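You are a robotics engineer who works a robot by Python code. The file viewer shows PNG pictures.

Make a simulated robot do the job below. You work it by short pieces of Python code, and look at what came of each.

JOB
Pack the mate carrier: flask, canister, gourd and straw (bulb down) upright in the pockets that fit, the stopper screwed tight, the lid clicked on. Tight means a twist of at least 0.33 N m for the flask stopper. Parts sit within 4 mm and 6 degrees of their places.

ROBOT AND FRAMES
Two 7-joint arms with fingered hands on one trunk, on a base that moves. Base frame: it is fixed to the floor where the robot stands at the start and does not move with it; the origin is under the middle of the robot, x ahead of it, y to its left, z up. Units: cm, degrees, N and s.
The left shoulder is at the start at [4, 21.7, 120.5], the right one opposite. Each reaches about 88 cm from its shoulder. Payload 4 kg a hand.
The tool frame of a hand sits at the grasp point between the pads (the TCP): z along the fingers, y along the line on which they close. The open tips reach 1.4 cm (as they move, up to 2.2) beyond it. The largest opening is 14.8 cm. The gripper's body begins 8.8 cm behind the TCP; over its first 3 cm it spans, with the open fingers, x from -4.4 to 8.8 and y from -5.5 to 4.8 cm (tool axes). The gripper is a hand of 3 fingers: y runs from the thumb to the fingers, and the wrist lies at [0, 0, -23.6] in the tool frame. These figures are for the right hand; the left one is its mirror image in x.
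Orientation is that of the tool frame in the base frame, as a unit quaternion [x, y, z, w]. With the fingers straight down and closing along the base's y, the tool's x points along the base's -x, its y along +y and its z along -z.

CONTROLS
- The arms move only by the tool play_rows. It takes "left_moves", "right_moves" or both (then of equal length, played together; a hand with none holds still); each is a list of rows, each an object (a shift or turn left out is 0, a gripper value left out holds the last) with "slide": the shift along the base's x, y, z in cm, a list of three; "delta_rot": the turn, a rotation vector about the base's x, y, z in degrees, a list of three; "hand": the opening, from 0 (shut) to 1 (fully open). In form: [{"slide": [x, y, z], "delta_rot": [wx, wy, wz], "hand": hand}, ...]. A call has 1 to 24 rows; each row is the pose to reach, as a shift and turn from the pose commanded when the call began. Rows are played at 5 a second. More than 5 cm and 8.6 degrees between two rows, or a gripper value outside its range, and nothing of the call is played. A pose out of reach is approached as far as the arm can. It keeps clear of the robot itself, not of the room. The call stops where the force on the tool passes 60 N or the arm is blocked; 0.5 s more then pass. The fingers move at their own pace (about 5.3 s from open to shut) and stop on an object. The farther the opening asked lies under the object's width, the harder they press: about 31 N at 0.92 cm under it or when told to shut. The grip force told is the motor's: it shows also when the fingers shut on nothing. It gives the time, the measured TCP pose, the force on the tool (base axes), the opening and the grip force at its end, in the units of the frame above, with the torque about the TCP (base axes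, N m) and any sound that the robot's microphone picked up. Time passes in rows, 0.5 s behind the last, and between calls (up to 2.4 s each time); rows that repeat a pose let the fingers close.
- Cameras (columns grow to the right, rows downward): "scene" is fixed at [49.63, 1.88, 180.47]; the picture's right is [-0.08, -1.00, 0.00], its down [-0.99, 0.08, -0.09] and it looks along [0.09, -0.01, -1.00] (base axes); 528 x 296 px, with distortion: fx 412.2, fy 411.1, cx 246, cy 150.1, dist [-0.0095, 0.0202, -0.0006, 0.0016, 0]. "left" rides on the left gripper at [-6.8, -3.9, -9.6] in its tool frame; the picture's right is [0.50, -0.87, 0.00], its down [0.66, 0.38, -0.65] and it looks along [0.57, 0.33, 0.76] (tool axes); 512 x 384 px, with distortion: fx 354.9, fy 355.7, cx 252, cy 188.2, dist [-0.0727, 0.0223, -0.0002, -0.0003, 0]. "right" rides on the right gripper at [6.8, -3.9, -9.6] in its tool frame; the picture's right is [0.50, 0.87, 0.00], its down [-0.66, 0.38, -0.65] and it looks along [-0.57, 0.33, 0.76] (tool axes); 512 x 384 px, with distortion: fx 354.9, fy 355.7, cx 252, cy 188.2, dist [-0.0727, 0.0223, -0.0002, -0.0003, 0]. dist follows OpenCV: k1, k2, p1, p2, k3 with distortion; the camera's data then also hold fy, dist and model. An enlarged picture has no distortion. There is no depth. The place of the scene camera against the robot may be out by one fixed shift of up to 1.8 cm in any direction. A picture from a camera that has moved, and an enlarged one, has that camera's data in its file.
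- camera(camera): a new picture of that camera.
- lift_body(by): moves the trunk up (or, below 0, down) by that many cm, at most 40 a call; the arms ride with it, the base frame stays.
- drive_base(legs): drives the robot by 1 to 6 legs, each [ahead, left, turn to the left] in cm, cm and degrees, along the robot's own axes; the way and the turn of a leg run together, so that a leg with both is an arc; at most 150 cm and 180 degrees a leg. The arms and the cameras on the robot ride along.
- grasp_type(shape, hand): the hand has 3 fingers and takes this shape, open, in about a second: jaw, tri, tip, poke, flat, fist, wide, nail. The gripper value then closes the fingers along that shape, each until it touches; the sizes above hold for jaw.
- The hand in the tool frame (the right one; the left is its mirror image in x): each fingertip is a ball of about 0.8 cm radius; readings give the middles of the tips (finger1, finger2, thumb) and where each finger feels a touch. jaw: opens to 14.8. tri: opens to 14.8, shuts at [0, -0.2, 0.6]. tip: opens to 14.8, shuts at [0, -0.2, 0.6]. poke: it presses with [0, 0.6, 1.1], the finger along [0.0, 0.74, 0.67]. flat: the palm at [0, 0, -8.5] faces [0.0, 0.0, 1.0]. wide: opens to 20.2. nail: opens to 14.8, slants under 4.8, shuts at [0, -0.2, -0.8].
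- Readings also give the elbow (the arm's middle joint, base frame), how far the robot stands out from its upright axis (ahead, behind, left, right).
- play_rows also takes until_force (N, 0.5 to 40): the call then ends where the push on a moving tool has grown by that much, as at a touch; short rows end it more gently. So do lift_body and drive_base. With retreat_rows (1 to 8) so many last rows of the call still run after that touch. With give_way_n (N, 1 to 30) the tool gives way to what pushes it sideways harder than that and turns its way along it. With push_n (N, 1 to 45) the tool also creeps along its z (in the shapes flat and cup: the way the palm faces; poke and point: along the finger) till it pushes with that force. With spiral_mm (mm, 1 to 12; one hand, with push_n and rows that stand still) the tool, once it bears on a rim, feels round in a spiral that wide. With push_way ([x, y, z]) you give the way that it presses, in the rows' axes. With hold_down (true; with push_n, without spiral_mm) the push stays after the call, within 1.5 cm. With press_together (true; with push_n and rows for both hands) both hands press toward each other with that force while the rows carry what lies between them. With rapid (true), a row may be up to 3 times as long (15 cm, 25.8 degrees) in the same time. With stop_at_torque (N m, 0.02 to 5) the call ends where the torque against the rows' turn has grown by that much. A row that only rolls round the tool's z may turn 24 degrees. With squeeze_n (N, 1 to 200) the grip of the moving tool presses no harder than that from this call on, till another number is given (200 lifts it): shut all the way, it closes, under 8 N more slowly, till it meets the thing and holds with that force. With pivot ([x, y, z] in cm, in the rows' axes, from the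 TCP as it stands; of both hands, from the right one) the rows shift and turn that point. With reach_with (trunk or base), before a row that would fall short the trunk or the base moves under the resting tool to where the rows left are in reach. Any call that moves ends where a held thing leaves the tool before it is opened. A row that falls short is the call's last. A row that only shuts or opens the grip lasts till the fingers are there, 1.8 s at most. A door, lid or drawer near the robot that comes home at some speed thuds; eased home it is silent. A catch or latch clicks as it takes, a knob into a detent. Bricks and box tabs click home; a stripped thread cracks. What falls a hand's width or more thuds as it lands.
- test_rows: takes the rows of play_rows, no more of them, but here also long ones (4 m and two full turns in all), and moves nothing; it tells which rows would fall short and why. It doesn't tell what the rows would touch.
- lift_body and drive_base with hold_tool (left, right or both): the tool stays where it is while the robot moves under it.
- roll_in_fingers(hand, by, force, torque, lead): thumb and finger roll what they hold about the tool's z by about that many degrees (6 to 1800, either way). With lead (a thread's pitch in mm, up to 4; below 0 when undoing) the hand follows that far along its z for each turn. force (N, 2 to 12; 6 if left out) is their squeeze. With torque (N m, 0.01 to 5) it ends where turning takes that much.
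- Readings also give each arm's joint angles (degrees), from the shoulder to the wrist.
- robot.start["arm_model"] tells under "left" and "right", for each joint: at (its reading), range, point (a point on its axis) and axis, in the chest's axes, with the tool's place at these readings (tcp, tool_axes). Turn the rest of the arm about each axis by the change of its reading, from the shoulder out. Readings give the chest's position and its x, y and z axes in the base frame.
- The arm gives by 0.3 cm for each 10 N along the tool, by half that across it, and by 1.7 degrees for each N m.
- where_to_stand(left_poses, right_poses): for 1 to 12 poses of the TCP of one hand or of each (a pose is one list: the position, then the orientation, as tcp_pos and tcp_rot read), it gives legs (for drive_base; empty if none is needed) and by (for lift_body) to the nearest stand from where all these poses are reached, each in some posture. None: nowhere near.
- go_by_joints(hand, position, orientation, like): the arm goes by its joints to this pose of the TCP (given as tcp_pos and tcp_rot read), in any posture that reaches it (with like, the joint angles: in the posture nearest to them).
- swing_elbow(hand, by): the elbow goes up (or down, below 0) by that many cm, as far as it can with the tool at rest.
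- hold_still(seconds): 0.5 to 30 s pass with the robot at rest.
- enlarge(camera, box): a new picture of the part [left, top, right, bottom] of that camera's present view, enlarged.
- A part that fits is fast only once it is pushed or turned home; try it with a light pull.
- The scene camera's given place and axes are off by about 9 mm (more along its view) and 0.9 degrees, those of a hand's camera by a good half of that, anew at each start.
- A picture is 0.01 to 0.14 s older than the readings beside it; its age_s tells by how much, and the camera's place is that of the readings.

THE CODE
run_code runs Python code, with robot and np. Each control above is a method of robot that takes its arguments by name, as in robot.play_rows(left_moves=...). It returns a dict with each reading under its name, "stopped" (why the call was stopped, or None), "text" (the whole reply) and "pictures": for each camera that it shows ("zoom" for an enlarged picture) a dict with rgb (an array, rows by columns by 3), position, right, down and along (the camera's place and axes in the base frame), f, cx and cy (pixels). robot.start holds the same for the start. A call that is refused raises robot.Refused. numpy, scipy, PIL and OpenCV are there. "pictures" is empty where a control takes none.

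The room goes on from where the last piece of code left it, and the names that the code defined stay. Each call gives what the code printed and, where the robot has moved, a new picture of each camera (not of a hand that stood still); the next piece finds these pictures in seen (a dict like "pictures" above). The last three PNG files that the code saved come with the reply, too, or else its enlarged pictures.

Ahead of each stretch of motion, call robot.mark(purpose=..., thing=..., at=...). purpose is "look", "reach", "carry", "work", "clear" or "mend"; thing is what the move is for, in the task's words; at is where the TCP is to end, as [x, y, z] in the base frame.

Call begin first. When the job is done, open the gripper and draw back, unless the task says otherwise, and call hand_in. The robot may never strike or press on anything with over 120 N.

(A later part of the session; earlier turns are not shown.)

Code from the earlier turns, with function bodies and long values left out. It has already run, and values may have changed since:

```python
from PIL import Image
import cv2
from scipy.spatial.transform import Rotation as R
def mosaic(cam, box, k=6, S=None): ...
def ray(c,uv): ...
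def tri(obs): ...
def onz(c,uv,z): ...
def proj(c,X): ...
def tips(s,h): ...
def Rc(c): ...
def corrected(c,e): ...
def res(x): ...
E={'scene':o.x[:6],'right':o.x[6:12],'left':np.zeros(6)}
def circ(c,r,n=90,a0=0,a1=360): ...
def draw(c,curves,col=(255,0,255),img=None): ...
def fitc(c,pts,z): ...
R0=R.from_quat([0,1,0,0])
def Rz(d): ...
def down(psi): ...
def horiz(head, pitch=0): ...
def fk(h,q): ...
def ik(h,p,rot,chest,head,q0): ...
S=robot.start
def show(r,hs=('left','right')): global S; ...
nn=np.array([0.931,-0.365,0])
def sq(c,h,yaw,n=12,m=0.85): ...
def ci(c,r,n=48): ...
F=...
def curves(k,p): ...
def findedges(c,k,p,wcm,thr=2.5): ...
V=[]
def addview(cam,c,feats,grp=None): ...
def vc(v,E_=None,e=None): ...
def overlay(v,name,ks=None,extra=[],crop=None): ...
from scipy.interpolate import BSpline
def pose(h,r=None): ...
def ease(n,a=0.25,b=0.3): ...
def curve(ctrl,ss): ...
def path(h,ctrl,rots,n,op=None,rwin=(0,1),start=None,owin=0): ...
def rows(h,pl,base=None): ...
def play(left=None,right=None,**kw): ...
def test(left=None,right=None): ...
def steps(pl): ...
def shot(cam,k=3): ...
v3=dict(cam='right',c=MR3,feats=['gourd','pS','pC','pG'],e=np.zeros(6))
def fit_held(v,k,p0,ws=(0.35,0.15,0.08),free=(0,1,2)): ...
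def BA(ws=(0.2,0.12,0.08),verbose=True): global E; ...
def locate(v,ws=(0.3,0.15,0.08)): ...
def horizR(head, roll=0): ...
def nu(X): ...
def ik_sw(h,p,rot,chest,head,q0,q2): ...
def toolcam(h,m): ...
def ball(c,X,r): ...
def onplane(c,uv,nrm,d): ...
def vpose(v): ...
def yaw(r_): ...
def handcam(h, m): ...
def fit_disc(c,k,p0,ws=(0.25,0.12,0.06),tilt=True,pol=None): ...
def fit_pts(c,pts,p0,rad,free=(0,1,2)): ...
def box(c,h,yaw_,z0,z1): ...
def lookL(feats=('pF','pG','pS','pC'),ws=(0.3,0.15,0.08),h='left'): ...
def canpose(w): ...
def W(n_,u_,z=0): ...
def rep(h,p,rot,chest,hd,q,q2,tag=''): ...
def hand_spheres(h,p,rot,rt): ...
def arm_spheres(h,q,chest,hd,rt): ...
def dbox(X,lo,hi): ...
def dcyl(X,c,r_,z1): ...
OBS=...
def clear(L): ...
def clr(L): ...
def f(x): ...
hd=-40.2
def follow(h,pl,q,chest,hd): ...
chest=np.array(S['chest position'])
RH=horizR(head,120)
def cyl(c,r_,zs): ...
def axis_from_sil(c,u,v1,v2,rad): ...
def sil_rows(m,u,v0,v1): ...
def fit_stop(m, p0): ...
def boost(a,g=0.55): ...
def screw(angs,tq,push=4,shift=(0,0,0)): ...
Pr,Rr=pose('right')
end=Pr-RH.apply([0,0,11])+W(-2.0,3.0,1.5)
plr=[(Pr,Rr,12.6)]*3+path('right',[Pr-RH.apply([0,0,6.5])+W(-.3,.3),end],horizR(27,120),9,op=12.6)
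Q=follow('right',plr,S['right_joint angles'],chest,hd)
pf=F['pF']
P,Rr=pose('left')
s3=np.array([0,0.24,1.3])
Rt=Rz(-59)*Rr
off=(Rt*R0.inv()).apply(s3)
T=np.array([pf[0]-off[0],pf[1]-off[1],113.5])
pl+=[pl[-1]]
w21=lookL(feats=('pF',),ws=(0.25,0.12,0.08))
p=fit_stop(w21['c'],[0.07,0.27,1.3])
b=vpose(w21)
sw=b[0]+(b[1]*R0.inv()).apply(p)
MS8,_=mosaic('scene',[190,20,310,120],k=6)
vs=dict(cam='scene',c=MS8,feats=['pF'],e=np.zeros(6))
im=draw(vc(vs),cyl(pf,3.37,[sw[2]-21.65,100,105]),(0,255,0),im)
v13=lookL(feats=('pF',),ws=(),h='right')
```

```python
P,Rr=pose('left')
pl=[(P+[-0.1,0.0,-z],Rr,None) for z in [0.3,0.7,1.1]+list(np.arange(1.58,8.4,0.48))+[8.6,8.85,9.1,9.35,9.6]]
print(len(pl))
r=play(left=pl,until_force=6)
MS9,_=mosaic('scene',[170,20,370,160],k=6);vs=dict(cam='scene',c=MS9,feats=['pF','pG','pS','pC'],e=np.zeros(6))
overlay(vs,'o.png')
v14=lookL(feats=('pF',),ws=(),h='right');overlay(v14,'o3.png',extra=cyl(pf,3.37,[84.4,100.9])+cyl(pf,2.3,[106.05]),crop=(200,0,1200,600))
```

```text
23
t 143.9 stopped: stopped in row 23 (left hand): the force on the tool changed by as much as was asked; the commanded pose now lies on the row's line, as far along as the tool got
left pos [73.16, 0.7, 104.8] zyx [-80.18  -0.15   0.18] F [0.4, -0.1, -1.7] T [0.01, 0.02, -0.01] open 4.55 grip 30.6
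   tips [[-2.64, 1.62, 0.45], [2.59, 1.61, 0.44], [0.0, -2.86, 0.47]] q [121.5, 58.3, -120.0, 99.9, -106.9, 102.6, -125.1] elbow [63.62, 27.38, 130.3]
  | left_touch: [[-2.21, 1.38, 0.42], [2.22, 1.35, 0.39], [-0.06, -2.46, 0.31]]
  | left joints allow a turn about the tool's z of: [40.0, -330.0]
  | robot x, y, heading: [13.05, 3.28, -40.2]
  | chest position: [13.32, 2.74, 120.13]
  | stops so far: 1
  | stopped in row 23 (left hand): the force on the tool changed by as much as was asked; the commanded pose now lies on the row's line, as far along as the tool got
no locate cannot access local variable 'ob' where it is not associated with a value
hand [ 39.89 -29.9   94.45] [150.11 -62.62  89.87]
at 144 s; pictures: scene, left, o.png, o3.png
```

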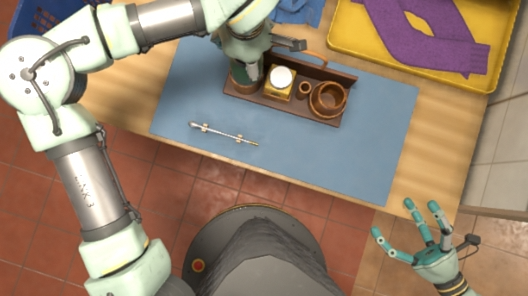

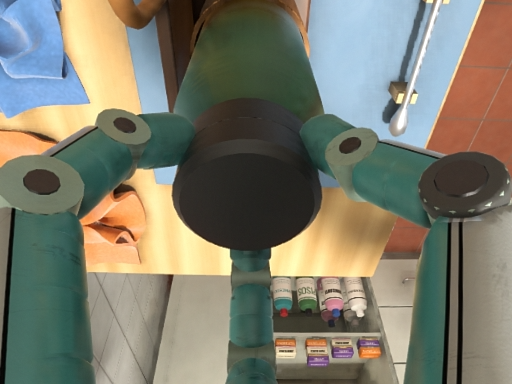

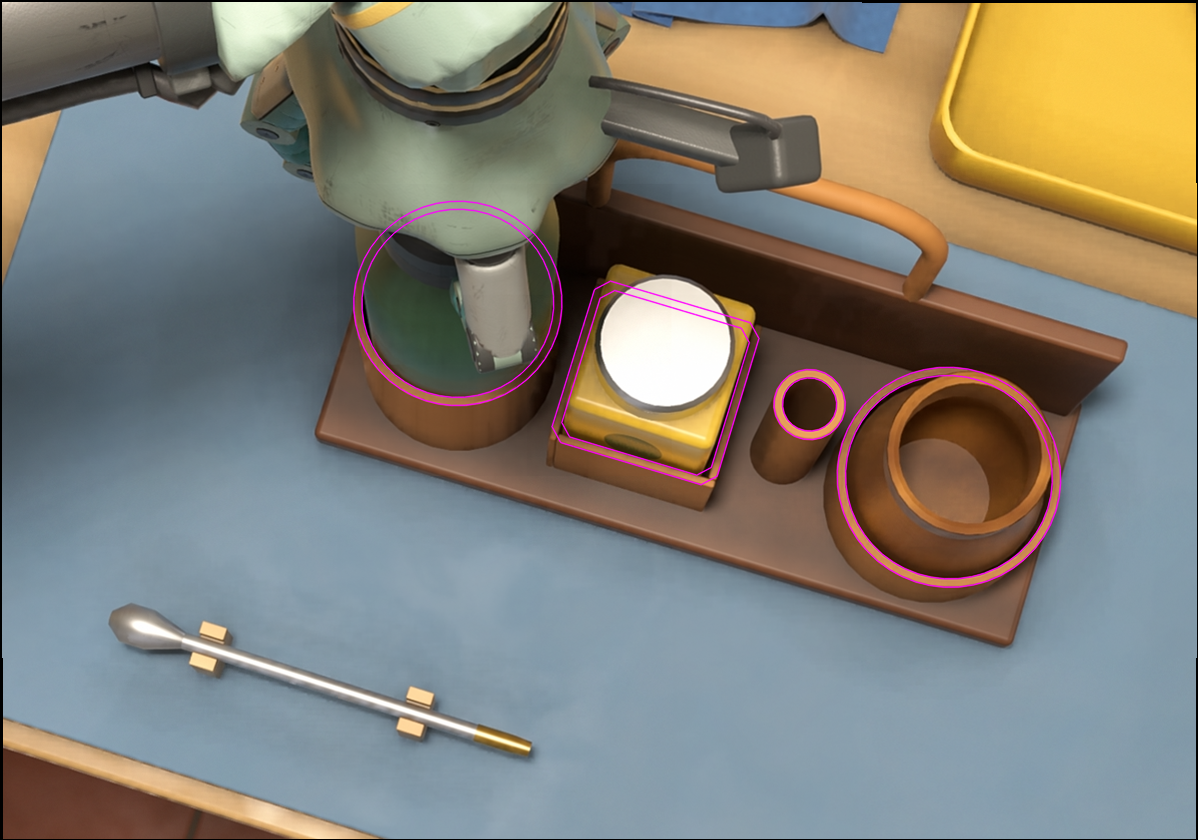

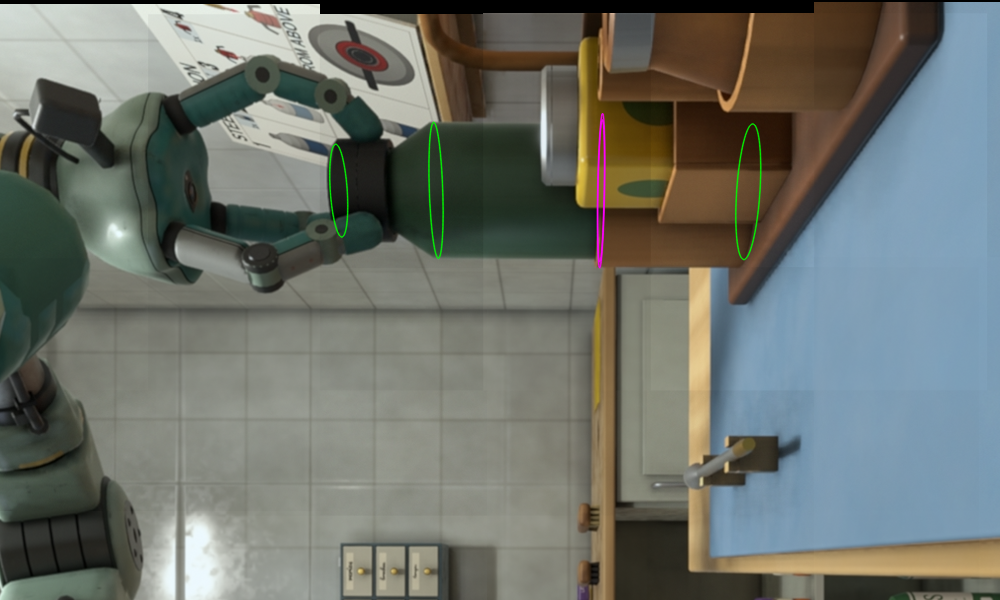

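```python
cs=vc(V[0]);cr=vc(V[1]);cr1=vc(V[2]);cr2=vc(V[3])
posts=[]
for a,b,c_,d in[((600,695),(966,767),(963,476),(1104,694)),((591,727),(990,748),(984,461),(1148,679)),((393,630),(1080,879),(1050,569),(1194,839)),((384,661),(1104,867),(1071,558),(1234,827))]:
    X,e=tri([(cs,a),(cr,b),(cr1,c_),(cr2,d)]);posts.append(X);print(X,e)
print('gold',tri([(cs,(656,734)),(cr,(945,721)),(cr1,(947,435)),(cr2,(1099,628)),(vc(v3),(1152,753))]))
print('bulb',tri([(cs,(314,624.5)),(cr,(1130,906)),(cr1,(1089,591)),(cr2,(1243,870)),(vc(w21),(1113,268))]))
zr=85.52
tip=onz(cs,(711,749),zr);bend=onz(cs,(289.5,618),zr);su=(bend-tip)/np.linalg.norm(bend-tip);SL=np.linalg.norm(bend-tip)
print(tip,bend,SL,np.degrees(np.arctan2(su[1],su[0])),[(X-tip)@su for X in posts],(onz(cs,(586,698),85.65)-tip)@su)
sn=np.cross(su,[0,0,1]);psi=np.degrees(np.arctan2(sn[1],sn[0]))-30
G=tip+8.15*su-0.45*sn+[0,0,0.5];print(G,psi)
OBS['flask']=lambda X:dcyl(X,pf,3.45,106.1)
OBS['carrier']=lambda X:min(dbox(X,[63.2,3,83],[74.2,32,84.4]),dbox(X,[73,3,83],[74.2,32,93.3]),dbox(X,[73,11,83],[74.2,25,101]),dbox(X,[65.4,17,83],[70.95,22.5,93.4]),dcyl(X,F['lid2'],2.5,95.1),dcyl(X,F['pG'],4.24,88.4),dcyl(X,F['pG'],3.3,92.65),dcyl(X,F['pS'],1.3,92.7),dcyl(X,pf,3.85,92.2))
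chest=np.array(S['chest position']);P,Rr=pose('left')
pl=[(P,Rr,6.2)]*2+path('left',[[P[0],P[1],110],[G[0]+1,G[1],110],[G[0],G[1],100],[G[0],G[1],89.0]],down(psi),18,op=6.2)
pl=[(a,b,2.5 if i>=7 else c_) for i,(a,b,c_) in enumerate(pl)]
Q=follow('left',pl,S['left_joint angles'],chest,hd)
for i,q in enumerate(Q):
    L,p_,_,pts=arm_spheres('left',q,chest,hd,3.9 if i<8 else max(2,3.9-(i-8)*.28));print(i,q.round(0),nu(p_),nu(pts[3]),clear(L))
test(left=pl);qG=Q[-1]
```

```text
[59.86  3.3  85.63] [0.03, 0.02, 0.03, 0.02]
[58.62  3.72 85.63] [0.03, 0.14, 0.03, 0.11]
[63.01 11.18 85.61] [0.01, 0.02, 0.06, 0.06]
[61.79 11.61 85.7 ] [0.03, 0.01, 0.04, 0.03]
gold (array([58.19,  1.26, 85.49]), [0.05, 0.08, 0.02, 0.03, 0.1])
bulb (array([63.44, 14.26, 85.47]), [0.06, 0.01, 0.05, 0.05, 0.02])
[57.46 -0.88 85.52] [63.82 15.2  85.52] 17.290321652464538 68.41735119972486 [np.float64(4.766833888265084), np.float64(4.699072438396803), np.float64(13.251748821168789), np.float64(13.205751077079245)] 5.238765024184203
[60.04  6.87 86.02] -51.58264880027514
0 [ 121.   58. -120.   99. -107.  102. -126.] [ 67.9  27.4 104.8] [ 49.6  48.3 130.2] {'wall': 47.2, 'table': 20.1, 'flask': -0.6, 'carrier': 2.8}
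1 [ 121.   58. -120.   99. -107.  102. -126.] [ 67.9  27.4 104.8] [ 49.6  48.3 130.2] {'wall': 47.2, 'table': 20.1, 'flask': -0.6, 'carrier': 2.8}
2 [ 121.   57. -120.   99. -106.  103. -126.] [ 67.8  27.4 105.4] [ 49.5  48.3 130.4] {'wall': 47.2, 'table': 20.7, 'flask': -0.6, 'carrier': 3.3}
3 [ 123.   57. -120.   98. -106.  105. -125.] [ 67.6  27.4 106.5] [ 49.3  48.3 131. ] {'wall': 47.2, 'table': 21.8, 'flask': -0.8, 'carrier': 4.4}
4 [ 125.   58. -120.  100. -106.  107. -125.] [ 66.9  27.5 108. ] [ 48.7  48.7 131.6] {'wall': 47.3, 'table': 23.3, 'flask': 0.4, 'carrier': 6.1}
5 [ 128.   59. -120.  103. -106.  109. -122.] [ 65.   27.6 109.3] [ 47.8  49.5 132. ] {'wall': 47.5, 'table': 24.6, 'flask': 1.7, 'carrier': 8.1}
6 [ 130.   61. -119.  109. -107.  111. -117.] [ 62.6  27.9 109.9] [ 46.7  50.8 132. ] {'wall': 47.8, 'table': 25.2, 'flask': 2.3, 'carrier': 9.9}
7 [ 132.   64. -119.  114. -107.  113. -112.] [ 60.1  28.1 110. ] [ 45.7  52.  131.5] {'wall': 48.1, 'table': 25.3, 'flask': 2.5, 'carrier': 11.7}
8 [ 133.   66. -118.  120. -107.  113. -107.] [ 57.6  28.3 109.6] [ 44.9  53.  130.9] {'wall': 48.4, 'table': 24.8, 'flask': 3.5, 'carrier': 13.3}
9 [ 132.   69. -118.  125. -108.  113. -101.] [ 55.4  28.5 108.4] [ 44.2  54.  129.9] {'wall': 48.6, 'table': 23.6, 'flask': 4.6, 'carrier': 14.4}
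10 [ 130.   70. -118.  129. -109.  110.  -95.] [ 54.1  28.5 106.2] [ 44.   54.5 128.8] {'wall': 48.7, 'table': 21.5, 'flask': 4.9, 'carrier': 14.2}
11 [ 127.   71. -118.  131. -111.  106.  -90.] [ 53.7  28.4 103.7] [ 44.2  54.7 127.7] {'wall': 48.7, 'table': 19.0, 'flask': 4.6, 'carrier': 12.4}
12 [ 123.   71. -120.  133. -113.  103.  -85.] [ 53.6  28.4 101.2] [ 44.5  54.7 126.7] {'wall': 48.8, 'table': 16.5, 'flask': 4.3, 'carrier': 10.7}
13 [ 119.   72. -121.  133. -115.   99.  -80.] [53.5 28.4 98.7] [ 44.8  54.6 125.8] {'wall': 48.8, 'table': 14.0, 'flask': 4.5, 'carrier': 9.1}
14 [ 115.   72. -122.  134. -118.   95.  -76.] [53.4 28.3 96.1] [ 45.2  54.5 124.8] {'wall': 48.9, 'table': 11.4, 'flask': 4.6, 'carrier': 7.6}
15 [ 111.   71. -123.  134. -120.   91.  -72.] [53.4 28.3 93.8] [ 45.6  54.3 124. ] {'wall': 49.0, 'table': 9.1, 'flask': 4.8, 'carrier': 6.6}
16 [ 108.   71. -123.  133. -122.   88.  -68.] [53.4 28.3 91.9] [ 45.9  54.1 123.3] {'wall': 49.1, 'table': 7.2, 'flask': 4.8, 'carrier': 5.8}
17 [ 106.   70. -124.  133. -124.   86.  -66.] [53.4 28.3 90.4] [ 46.2  53.9 122.7] {'wall': 49.2, 'table': 5.7, 'flask': 4.8, 'carrier': 5.1}
18 [ 104.   70. -124.  132. -125.   85.  -64.] [53.4 28.3 89.5] [ 46.4  53.7 122.3] {'wall': 49.3, 'table': 4.8, 'flask': 4.8, 'carrier': 4.7}
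19 [ 104.   70. -124.  132. -125.   84.  -63.] [53.4 28.3 89. ] [ 46.5  53.6 122.2] {'wall': 49.3, 'table': 4.3, 'flask': 4.8, 'carrier': 4.6}
every row is in reach
left fingertips at the last pose, as now bent (base frame): [[63.0, 5.9, 88.4], [59.8, 10.0, 88.4], [58.0, 5.2, 88.4]]
at 144 s; pictures: scene
```

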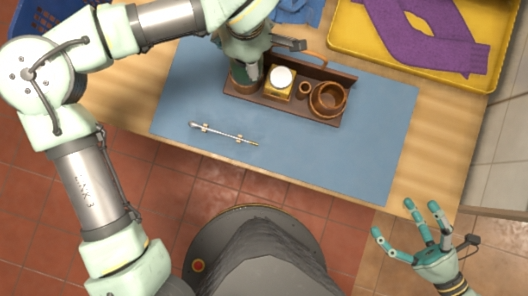

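```python
Rg=down(psi);sdir=Rg.inv().apply(su);print('straw dir in tool',sdir)
def Rstraw(head):
    z=np.array([np.cos(np.radians(head)),np.sin(np.radians(head)),0])
    return R.align_vectors([z,[0,0,-1]],[[0,0,1],sdir])[0]
ps=F['pS']
for head in(-50,-62):
    Rt=Rstraw(head);T=np.r_[ps[:2],103.3]-Rt.apply(Rg.inv().apply(0.45*sn-[0,0,.5]))
    pl2=path('left',[G+[0,0,9],W(56,23,104),W(63,15,104.5),T],Rt,23,rwin=(0.08,0.95),start=(G,Rg))
    print(head,steps(pl2))
    Q=follow('left',pl2,qG,chest,hd)
    for i,q in enumerate(Q):
        L,p_,r_,pts=arm_spheres('left',q,chest,hd,1.2);bl=p_+r_.apply(sdir)*8.5
        if i%2==0: print(i,q.round(0),nu(p_),'el',nu(pts[3]),'wr',nu(pts[5]),list(clear(L).values())[1:],list(clear([(bl,1)]).values())[1:])
```

```text
straw dir in tool [0.5  0.87 0.  ]
-50 (np.float64(1.867730726824293), np.float64(6.725050963042513))
0 [  99.   69. -125.  130. -128.   80.  -61.] [53.4 28.3 86.4] el [ 47.1  53.1 121.1] wr [ 53.4  28.3 110. ] [1.7, 5.1, 4.7] [2.2, 13.0, 10.1]
2 [ 102.   69. -125.  131. -126.   83.  -62.] [53.4 28.3 88.2] el [ 46.7  53.4 121.8] wr [ 53.4  28.3 111.7] [3.5, 5.1, 4.7] [4.0, 12.9, 10.5]
4 [ 106.   77. -122.  136. -125.   81.  -61.] [53.5 28.  91.2] el [ 43.1  56.4 121.7] wr [ 51.7  30.8 114.5] [6.3, 5.4, 6.2] [6.0, 13.2, 11.6]
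6 [ 109.   86. -118.  141. -125.   76.  -56.] [53.8 27.4 94.9] el [ 38.2  59.4 120.5] wr [ 49.1  34.  117. ] [9.8, 6.0, 7.8] [8.0, 13.0, 12.6]
8 [ 111.   93. -116.  145. -125.   69.  -48.] [54.4 26.3 98.4] el [ 34.5  61.1 119.3] wr [ 46.6  35.9 118.4] [13.1, 6.2, 9.5] [10.0, 12.1, 11.8]
10 [ 113.   97. -116.  148. -131.   60.  -34.] [ 55.4  24.3 101.4] el [ 32.7  61.7 118.4] wr [ 44.5  36.3 118.4] [15.9, 6.0, 10.7] [11.6, 10.5, 10.6]
12 [ 114.   95. -123.  151. -151.   51.   -9.] [ 57.2  21.8 103.5] el [ 33.5  61.4 118.5] wr [ 43.2  35.2 116.9] [17.4, 5.2, 10.3] [12.5, 8.4, 9.0]
14 [ 110.   87. -131.  152. -191.   53.   27.] [ 59.5  19.  104.2] el [ 37.9  59.6 119.9] wr [ 42.8  32.8 113.6] [17.3, 4.2, 9.3] [12.4, 6.9, 7.1]
16 [  96.   75. -130.  149. -226.   71.   48.] [ 62.2  16.5 104.2] el [ 44.2  55.7 119.5] wr [ 43.3  29.7 109.2] [16.3, 3.4, 8.1] [11.8, 7.1, 3.6]
18 [  85.   66. -126.  143. -244.   87.   54.] [ 64.8  14.9 103.9] el [ 48.1  52.  117.1] wr [ 44.6  26.9 105.3] [15.3, 3.0, 6.7] [11.2, 8.2, 1.7]
20 [  82.   62. -124.  139. -248.   91.   57.] [ 66.6  14.2 103.5] el [ 49.4  50.3 115.9] wr [ 46.   25.5 103.5] [14.6, 2.8, 4.9] [10.8, 9.0, 1.3]
22 [  82.   62. -124.  137. -248.   90.   58.] [ 67.5  14.  103.3] el [ 49.7  49.9 116. ] wr [ 46.8  25.2 103.3] [14.3, 2.6, 4.1] [10.6, 9.1, 1.1]
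-62 (np.float64(1.86363036500571), np.float64(6.401216511526841))
0 [  99.   69. -125.  130. -128.   80.  -61.] [53.4 28.3 86.4] el [ 47.1  53.1 121.1] wr [ 53.4  28.3 110. ] [1.7, 5.1, 4.7] [2.2, 13.0, 10.1]
2 [ 102.   69. -125.  131. -126.   83.  -62.] [53.4 28.3 88.1] el [ 46.7  53.4 121.8] wr [ 53.4  28.3 111.7] [3.4, 5.1, 4.7] [3.9, 12.9, 10.5]
4 [ 106.   77. -122.  135. -124.   81.  -62.] [53.5 28.  91.2] el [ 43.1  56.4 121.7] wr [ 52.1  31.  114.5] [6.3, 5.4, 6.1] [5.9, 13.1, 11.4]
6 [ 109.   86. -118.  139. -121.   75.  -61.] [53.8 27.4 94.8] el [ 38.2  59.5 120.5] wr [ 50.   34.4 117. ] [9.8, 5.7, 7.7] [8.0, 12.8, 12.4]
8 [ 112.   93. -115.  141. -117.   68.  -57.] [54.4 26.3 98.3] el [ 34.3  61.1 119.2] wr [ 48.   36.8 118.4] [13.1, 5.8, 9.5] [9.9, 11.8, 11.5]
10 [ 113.   97. -116.  144. -118.   57.  -47.] [ 55.4  24.4 101.3] el [ 32.2  61.8 118.3] wr [ 46.4  37.7 118.5] [16.0, 5.4, 10.7] [11.5, 10.1, 10.3]
12 [ 115.   97. -121.  145. -129.   43.  -28.] [ 57.1  21.9 103.4] el [ 32.3  61.8 118. ] wr [ 45.5  37.2 117.1] [17.5, 4.4, 10.2] [12.5, 8.0, 8.7]
14 [ 118.   92. -135.  146. -166.   32.   13.] [ 59.4  19.1 104.2] el [ 35.   60.9 118.7] wr [ 45.5  35.5 113.8] [17.4, 3.2, 9.3] [12.4, 6.6, 6.8]
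16 [ 106.   81. -138.  143. -222.   43.   61.] [ 62.2  16.5 104.2] el [ 40.6  58.1 120.2] wr [ 46.1  33.  109.4] [16.4, 2.4, 8.0] [11.8, 6.9, 3.5]
18 [  93.   73. -133.  138. -244.   60.   73.] [ 64.8  15.  103.9] el [ 44.9  55.  119. ] wr [ 47.4  30.8 105.4] [15.4, 2.0, 6.6] [11.2, 8.1, 1.7]
20 [  89.   69. -130.  133. -250.   66.   77.] [ 66.6  14.3 103.5] el [ 46.7  53.4 118.1] wr [ 48.7  29.6 103.5] [14.5, 1.9, 4.8] [10.8, 8.8, 1.3]
22 [  89.   68. -130.  132. -250.   65.   78.] [ 67.5  14.1 103.3] el [ 47.1  53.  118.1] wr [ 49.6  29.4 103.3] [14.3, 1.6, 4.0] [10.6, 9.0, 1.1]
at 144 s; pictures: none, as the robot has not moved
```

```python
head=-52;Rt=Rstraw(head);T=np.r_[ps[:2],103.6]-Rt.apply(Rg.inv().apply(0.45*sn-[0,0,.5]))
def flip_path(G,Rg,qG,T,Rt,n=22,lift=7,up=3):
    qa=follow('left',[(G,Rg,0)],qG,chest,hd)[0]
    qb=follow('left',[(G+[0,0,lift],Rg,0)],qa,chest,hd)[0]
    qd,e=ik_sw('left',T,Rt,chest,hd,np.array([82,62,qa[2],137,-15,-90,-69.]),qa[2])
    qc,e=ik_sw('left',T+[0,0,up]-1.5*nn,Rt,chest,hd,qd,qa[2])
    ctrl=np.array([qa,qb,qc,qd]);sp=BSpline([0,0,0,.5,1,1,1],ctrl,2)
    t=np.linspace(0,1,200);Q=sp(t);PR=[arm_spheres('left',q,chest,hd,1.2)[1:3] for q in Q]
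    d=np.r_[0,np.cumsum([max(np.linalg.norm(a[0]-b[0])/2.0,np.degrees((a[1]*b[1].inv()).magnitude())/5) for a,b in zip(PR,PR[1:])])]
    Q=sp(np.interp(ease(n,0.15,0.2)*d[-1],d,t))
    return [(*arm_spheres('left',q,chest,hd,1.2)[1:3],None) for q in Q],Q
pl2,Q=flip_path(G,Rg,qG,T,Rt,n=20);print(steps(pl2))
for i,q in enumerate(Q):
    L,p_,r_,pts=arm_spheres('left',q,chest,hd,1.2);bl=p_+r_.apply(sdir)*8.5
    print(i,q.round(0),nu(p_),'el',nu(pts[3]),'wr',nu(pts[5]),list(clear(L).values())[1:],list(clear([(bl,1)]).values())[1:])
test(left=[(P+[0,0,5],Rr,None),(G+[0,0,20],Rg,None),(G,Rg,None)]+pl2+[(T-[0,0,7],Rt,None)])
```

```text
(np.float64(3.4447849996072253), np.float64(8.60495324503323))
0 [ 101.   69. -125.  131. -127.   81.  -62.] [53.4 28.  87.2] el [ 47.   53.2 121.5] wr [ 53.5  28.3 110.8] [2.5, 5.1, 4.7] [3.0, 12.8, 10.1]
1 [ 103.   69. -124.  132. -122.   79.  -64.] [52.8 26.4 88.8] el [ 46.7  53.5 122.1] wr [ 53.4  28.1 112.3] [4.1, 5.6, 5.3] [4.0, 12.2, 10.1]
2 [ 104.   70. -124.  133. -115.   72.  -65.] [51.7 23.5 90.1] el [ 46.6  53.5 122.4] wr [ 53.   28.  113.2] [5.2, 7.1, 7.0] [4.2, 11.9, 10.5]
3 [ 104.   70. -124.  134. -109.   64.  -66.] [50.5 20.4 91.2] el [ 46.6  53.5 122.5] wr [ 52.7  27.8 113.4] [6.2, 8.1, 8.5] [4.2, 12.3, 11.4]
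4 [ 104.   70. -124.  135. -102.   56.  -67.] [49.3 17.4 92.4] el [ 46.6  53.5 122.4] wr [ 52.3  27.6 113.4] [7.3, 8.6, 9.7] [4.4, 13.4, 12.4]
5 [ 104.   69. -124.  135.  -96.   47.  -68.] [48.4 14.5 93.9] el [ 46.7  53.4 122.3] wr [ 51.9  27.5 113.2] [8.7, 8.8, 10.9] [4.8, 15.2, 13.4]
6 [ 103.   69. -124.  136.  -89.   37.  -68.] [47.8 11.6 95.7] el [ 46.9  53.3 122.1] wr [ 51.5  27.3 112.9] [10.5, 9.0, 12.3] [5.7, 17.3, 14.5]
7 [ 102.   69. -124.  137.  -83.   27.  -69.] [47.6  9.  97.8] el [ 47.1  53.1 121.9] wr [ 51.1  27.2 112.4] [12.3, 9.2, 13.2] [6.9, 19.4, 15.4]
8 [ 101.   68. -124.  137.  -76.   16.  -69.] [ 48.    6.8 100. ] el [ 47.2  53.  121.6] wr [ 50.7  27.  111.9] [14.1, 9.4, 13.8] [8.4, 21.3, 15.4]
9 [  99.   68. -124.  138.  -69.    5.  -70.] [ 49.    5.2 102.1] el [ 47.4  52.8 121.3] wr [ 50.2  26.8 111.3] [15.6, 9.6, 14.2] [10.1, 22.6, 15.0]
10 [  98.   68. -124.  138.  -62.   -6.  -70.] [ 50.5   4.1 104.1] el [ 47.6  52.6 120.9] wr [ 49.7  26.7 110.7] [16.9, 9.9, 14.5] [11.7, 23.3, 14.1]
11 [  97.   67. -124.  139.  -56.  -17.  -70.] [ 52.6   3.6 105.7] el [ 47.8  52.4 120.5] wr [ 49.2  26.6 110. ] [18.0, 10.2, 14.6] [13.2, 23.2, 13.0]
12 [  95.   67. -125.  139.  -49.  -28.  -71.] [ 55.    3.9 106.9] el [ 48.   52.2 120.1] wr [ 48.8  26.4 109.4] [18.8, 10.5, 14.4] [14.3, 22.4, 11.5]
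13 [  94.   66. -125.  140.  -42.  -39.  -71.] [ 57.6   4.7 107.5] el [ 48.2  52.  119.7] wr [ 48.3  26.3 108.7] [19.2, 10.8, 13.0] [14.9, 20.9, 9.6]
14 [  92.   66. -125.  140.  -36.  -50.  -71.] [ 60.2   6.2 107.6] el [ 48.4  51.8 119.2] wr [ 47.8  26.2 107.9] [18.9, 9.8, 11.4] [14.9, 18.8, 7.6]
15 [  90.   65. -125.  140.  -29.  -61.  -71.] [ 62.6   8.1 107.2] el [ 48.6  51.5 118.7] wr [ 47.4  26.1 107.1] [18.2, 8.3, 9.6] [14.5, 16.3, 5.7]
16 [  88.   65. -125.  140.  -23.  -72.  -71.] [ 64.7  10.4 106.3] el [ 48.8  51.3 118.1] wr [ 47.1  26.  106.2] [17.2, 6.1, 7.8] [13.7, 13.4, 4.3]
17 [  87.   64. -125.  139.  -19.  -80.  -71.] [ 66.2  12.4 105.3] el [ 49.   51.  117.5] wr [ 46.9  26.  105.3] [16.3, 4.1, 6.2] [12.6, 11.0, 3.4]
18 [  85.   64. -125.  138.  -17.  -84.  -70.] [ 67.1  13.7 104.4] el [ 49.1  50.8 117. ] wr [ 47.   26.  104.3] [15.4, 2.9, 5.0] [11.7, 9.5, 2.2]
19 [  84.   63. -125.  136.  -17.  -85.  -69.] [ 67.5  14.  103.6] el [ 49.2  50.6 116.6] wr [ 47.2  26.  103.6] [14.6, 2.5, 4.2] [10.9, 9.1, 1.4]
every row is in reach
left fingertips at the last pose, as now bent (base frame): [[70.8, -10.1, 96.4], [67.2, -12.8, 93.8], [67.3, -12.8, 98.9]]
at 144 s; pictures: scene
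```

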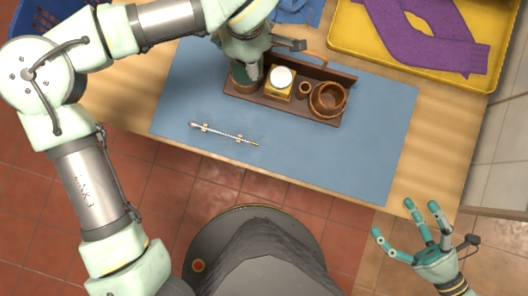

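```python
P,Rr=pose('left')
pl=[(P,Rr,6.2)]*2+path('left',[[P[0],P[1],108.5],[P[0]-2.5,P[1]+1,110.5],[G[0]+.5,G[1],109],[G[0],G[1],99],[G[0],G[1],88.6]],down(psi),19,op=6.2)
pl=[(a,b,2.5 if i>=6 else c_) for i,(a,b,c_) in enumerate(pl)]
print(np.array([nu(p[0]) for p in pl[:10]]))
robot.mark(purpose='reach',thing='straw',at=[float(x) for x in G])
r=play(left=pl)
w22=lookL(feats=('pF',),ws=())
overlay(w22,'o.png',ks=[],extra=[np.array([tip,bend])]+[circ(X,0.25) for X in posts]+[circ(tip+8.15*su,0.33)])
MR13,_=mosaic('right',[230,100,390,220],k=6);c=corrected(MR13,E['right'])
im=draw(c,[np.array([tip,bend])]+[circ(X,0.25) for X in posts]+[ball(c,t,0.8) for t in tips(S,'left')]);Image.fromarray(np.rot90(im,-1)).save('o2.png')
```

```text
[[ 67.9  27.4 104.8]
 [ 67.9  27.4 104.8]
 [ 67.8  27.4 105.4]
 [ 67.8  27.4 106.4]
 [ 67.5  27.4 108. ]
 [ 66.2  27.4 109.7]
 [ 63.8  27.5 110.1]
 [ 61.4  27.7 110. ]
 [ 58.9  28.  109.7]
 [ 56.6  28.2 108.9]]
t 149.3 stopped: None
left pos [60.29, 7.09, 88.5] zyx [-51.85   0.2   -0.16] F [0.5, -0.4, -0.2] T [-0.04, -0.01, 0.03] open 2.54 grip 0.0
   tips [[-1.79, 0.98, 0.58], [1.74, 1.05, 0.49], [0.04, -1.97, 0.55]] q [102.9, 71.0, -123.8, 132.3, -126.2, 84.3, -63.8] elbow [62.76, 33.26, 121.58]
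  | left joints allow a turn about the tool's z of: [110.0, -240.0]
  | robot x, y, heading: [13.04, 3.28, -40.2]
  | chest position: [13.2, 2.82, 120.17]
  | stops so far: 1
no locate cannot access local variable 'ob' where it is not associated with a value
hand [60.33  7.05 88.5 ] [-51.79   0.15  -0.23]
at 149 s; pictures: scene, left, o.png, o2.png
```

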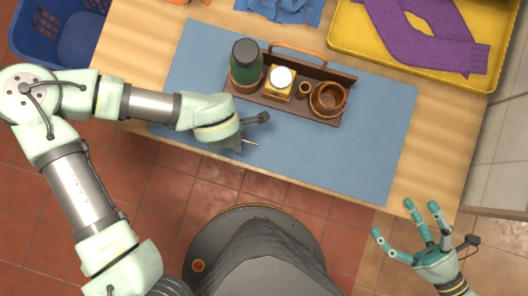

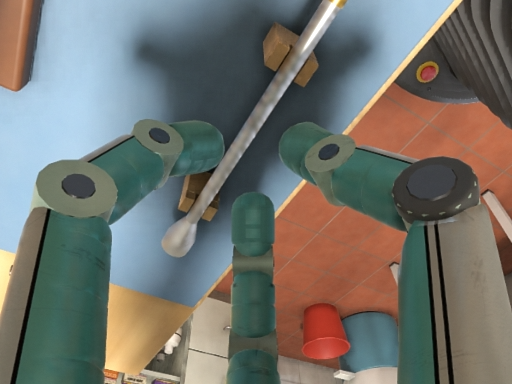

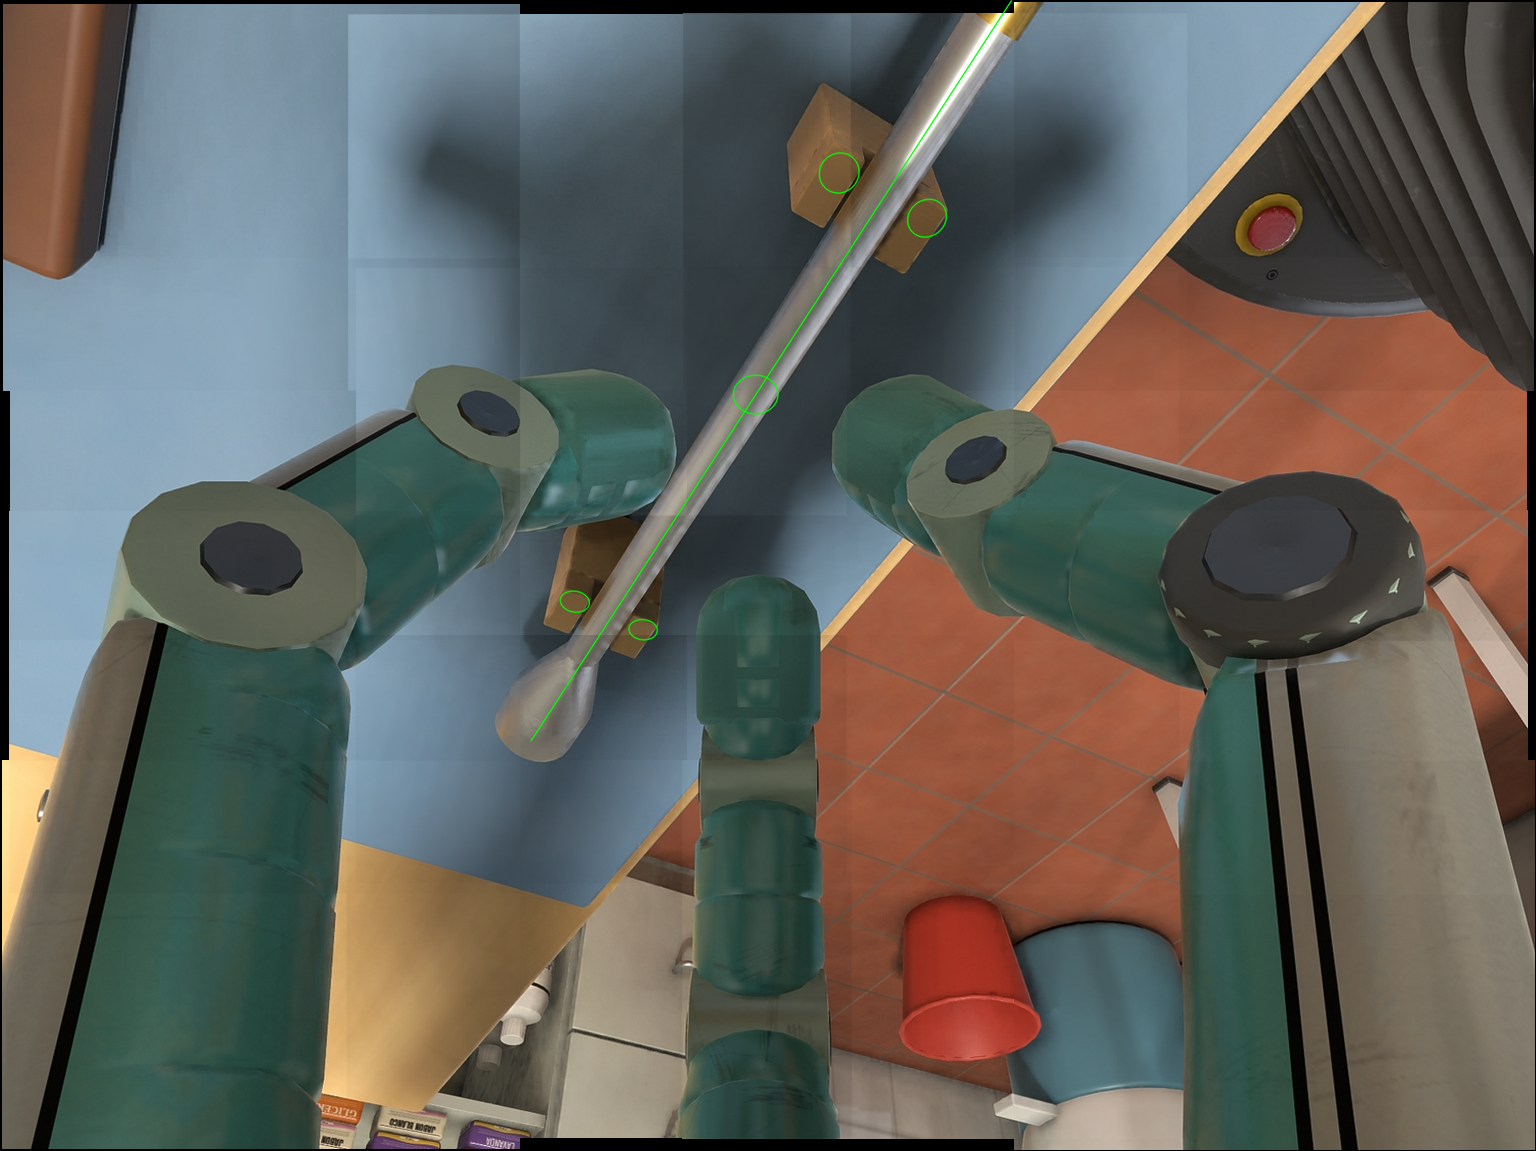

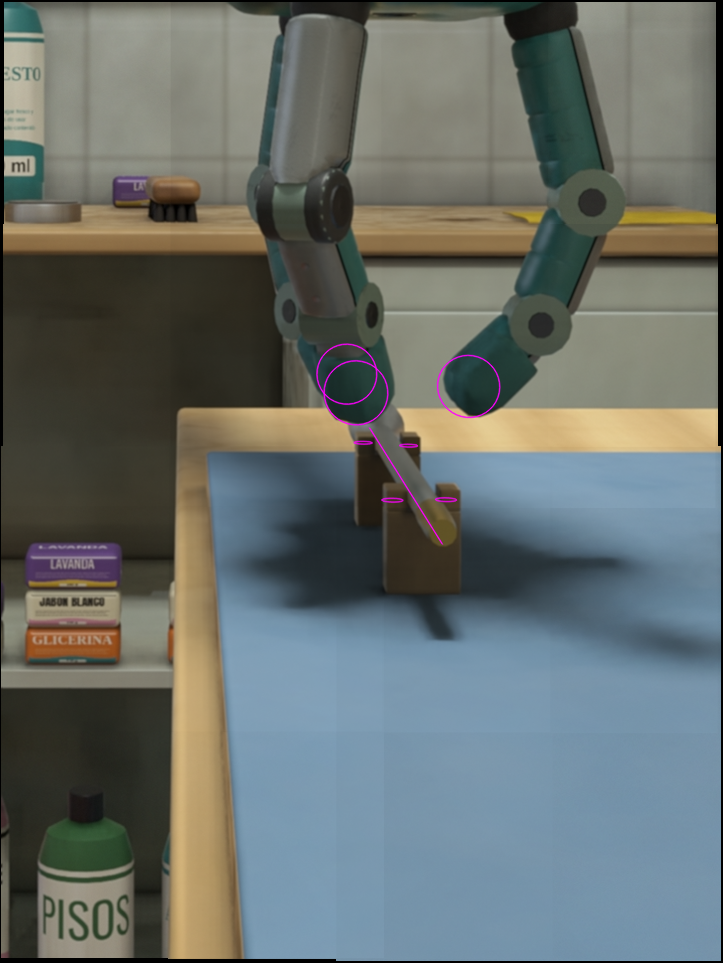

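```python
H_=MR13['rgb'].shape[0];cl=vc(w22);c13=corrected(MR13,E['right'])
np_=[]
for a,b,X0 in zip([(826,188),(912,236),(569,614),(638,641)],[(447,487),(394,486),(409,434),(366,431)],posts):
    X,e=tri([(cl,a),(c13,(b[1],H_-1-b[0]+3))]);np_.append(X);print(X,e,X-X0)
d=np.mean(np_,0)-np.mean(posts,0);print(d,nu(d))
zr2=zr+d[2]-0.02
A,B=onz(cl,(985,30),zr2),onz(cl,(590,655),zr2);M_=onz(cl,(750,398),zr2)
print([((X-tip)@sn).round(2) for X in(A,M_,B)],(A-tip)@su)
print('rest edge',(onz(cl,(903,273),85.65+d[2])-tip)@su,(onz(cl,(903,273),85.65+d[2])-tip)@sn)
b=vpose(w22);print('hand',(b[0]-tip)@su,(b[0]-tip)@sn,b[0][2],zr2)
print('dia',np.linalg.norm(onz(cl,(730,385),zr2)-onz(cl,(770,410),zr2)))
```

```text
[59.96  3.46 85.87] [0.06, 0.06] [0.11 0.16 0.25]
[58.75  3.91 85.9 ] [0.06, 0.06] [0.14 0.19 0.27]
[63.03 11.25 85.9 ] [0.05, 0.05] [0.02 0.08 0.29]
[61.83 11.62 86.01] [0.02, 0.02] [0.04 0.02 0.3 ]
[0.08 0.11 0.28] [0.  0.1 0.3]
[np.float64(0.14), np.float64(0.11), np.float64(0.01)] 2.5411602548981533
rest edge 5.376408370144119 -0.6722515443485454
hand 8.432669642762795 -0.23990081674901081 88.50263296137439 85.77556861987708
dia 0.7173511589281011
at 149 s; pictures: none, as the robot has not moved
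```

```python
P,Rr=pose('left');d=-0.11*sn-0.2*su
pl=[(P+d*min(1,(i+1)/2)+[0,0,-z],Rr,None) for i,z in enumerate([0.3,0.8,1.4,1.9,2.27])]
pl+=[(pl[-1][0],Rr,None)]+[(pl[-1][0],Rr,0)]*3
r=play(left=pl,squeeze_n=7.5)
w23=lookL(feats=('pF',),ws=())
Image.fromarray(w23['c']['rgb']).save('o.png')
MR14,_=mosaic('right',[250,115,350,190],k=6);Image.fromarray(cv2.resize(np.rot90(boost(MR14['rgb'],0.7),-1),None,fx=2,fy=2,interpolation=cv2.INTER_CUBIC)).save('o2.png')
```

```text
t 152.5 stopped: None
left pos [59.9, 6.97, 86.18] zyx [-51.85   0.2   -0.16] F [-0.4, 0.0, 0.1] T [-0.02, 0.01, 0.03] open 0.49 grip 7.3
   tips [[-1.29, 0.69, 0.59], [0.6, 0.37, 0.54], [0.0, -0.71, 0.56]] q [98.8, 69.7, -124.2, 131.5, -128.8, 81.0, -60.9] elbow [62.89, 32.86, 120.77]
  | left_mean force: [0.12, -0.25, -0.05]
  | left_touch: [[-0.76, 0.4, 0.64], -, -]
  | right_mean force: [-0.05, -0.18, 0.15]
  | left joints allow a turn about the tool's z of: [120.0, -240.0]
  | robot x, y, heading: [13.05, 3.28, -40.2]
  | chest position: [13.2, 2.81, 120.17]
  | stops so far: 1
no locate cannot access local variable 'ob' where it is not associated with a value
hand [59.9   6.93 86.25] [-51.82   0.22  -0.13]
at 153 s; pictures: scene, left, o.png, o2.png
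```

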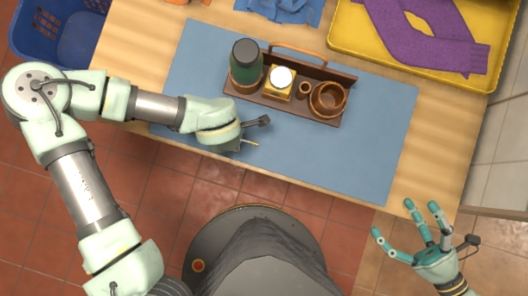

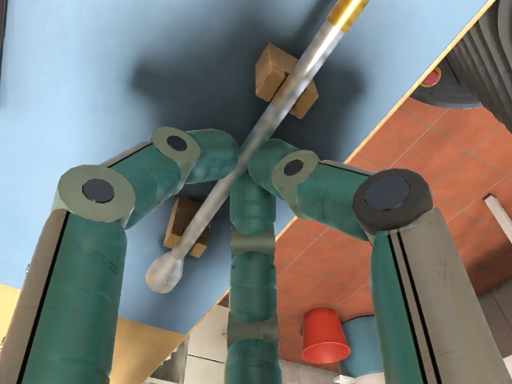

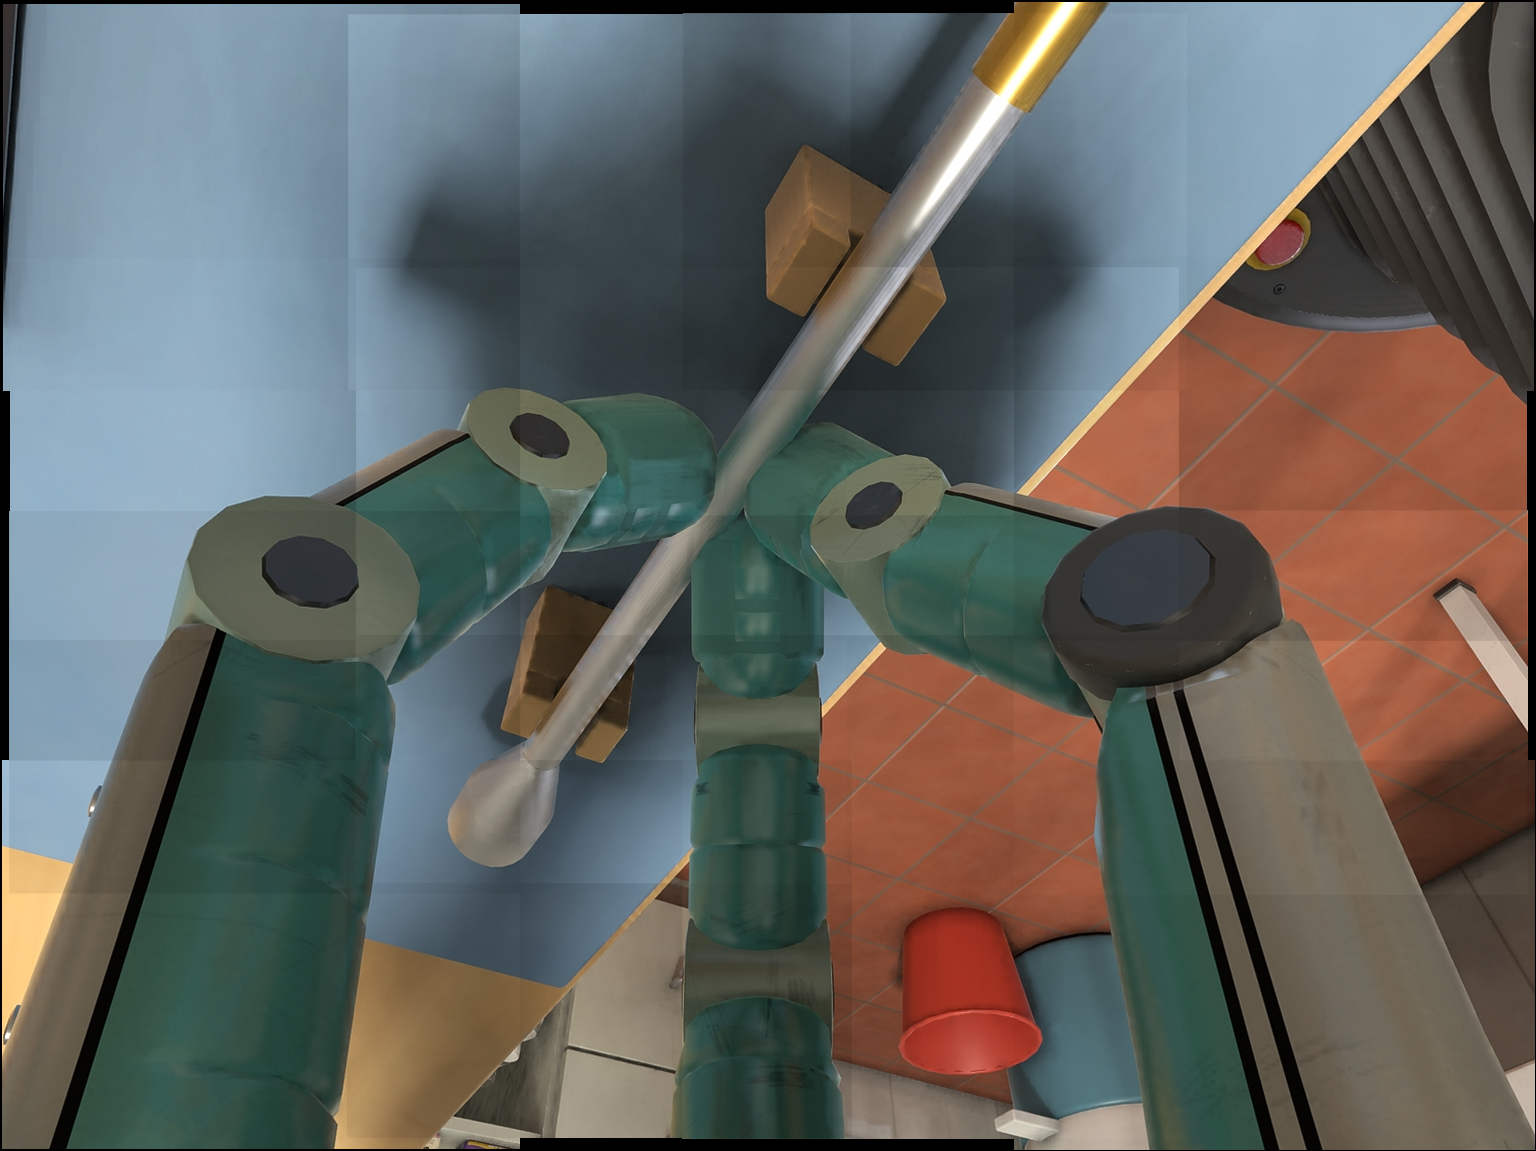

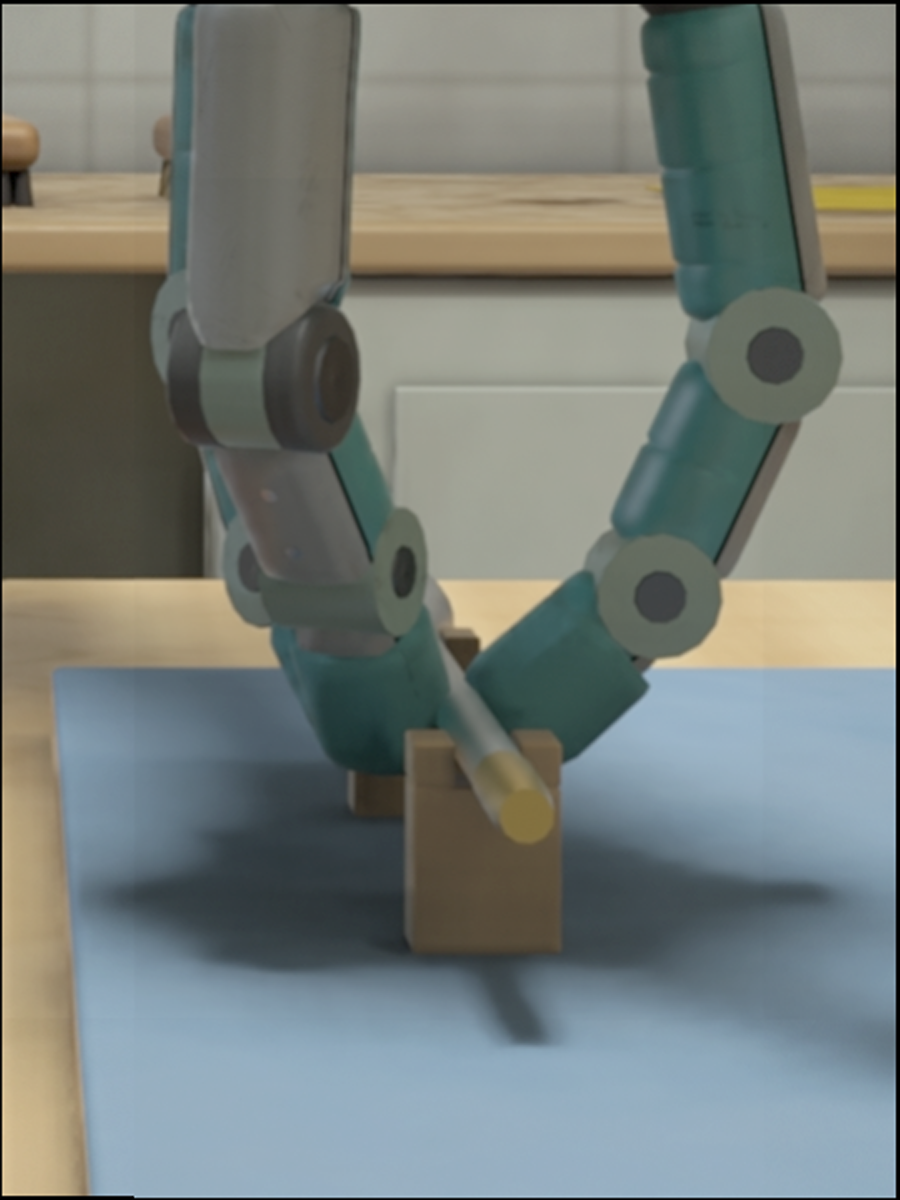

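```python
r=show(robot.play_rows(left_moves=[{'hand':0}]*2,squeeze_n=18),['left'])
w24=lookL(feats=('pF',),ws=())
Image.fromarray(w24['c']['rgb'][:900,300:1300]).save('o.png')
```

```text
t 153.1 stopped: None
left pos [59.9, 6.97, 86.19] zyx [-51.85   0.2   -0.16] F [-0.3, -0.2, -0.6] T [0.02, -0.05, 0.01] open 0.49 grip 18.1
   tips [[-1.25, 0.71, 0.53], [0.5, 0.3, 0.56], [-0.05, -0.6, 0.52]] q [98.8, 69.7, -124.2, 131.5, -128.8, 81.0, -60.9] elbow [62.89, 32.86, 120.77]
  | left_mean force: [0.01, 0.28, -0.14]
  | left_touch: [[-0.82, 0.49, 0.54], -, -]
  | right_mean force: [-0.04, 0.25, -0.04]
  | left joints allow a turn about the tool's z of: [120.0, -240.0]
  | robot x, y, heading: [13.05, 3.28, -40.2]
  | chest position: [13.2, 2.81, 120.17]
  | stops so far: 1
no locate cannot access local variable 'ob' where it is not associated with a value
hand [59.9   6.92 86.25] [-51.82   0.22  -0.14]
at 153 s; pictures: scene, o.png
```

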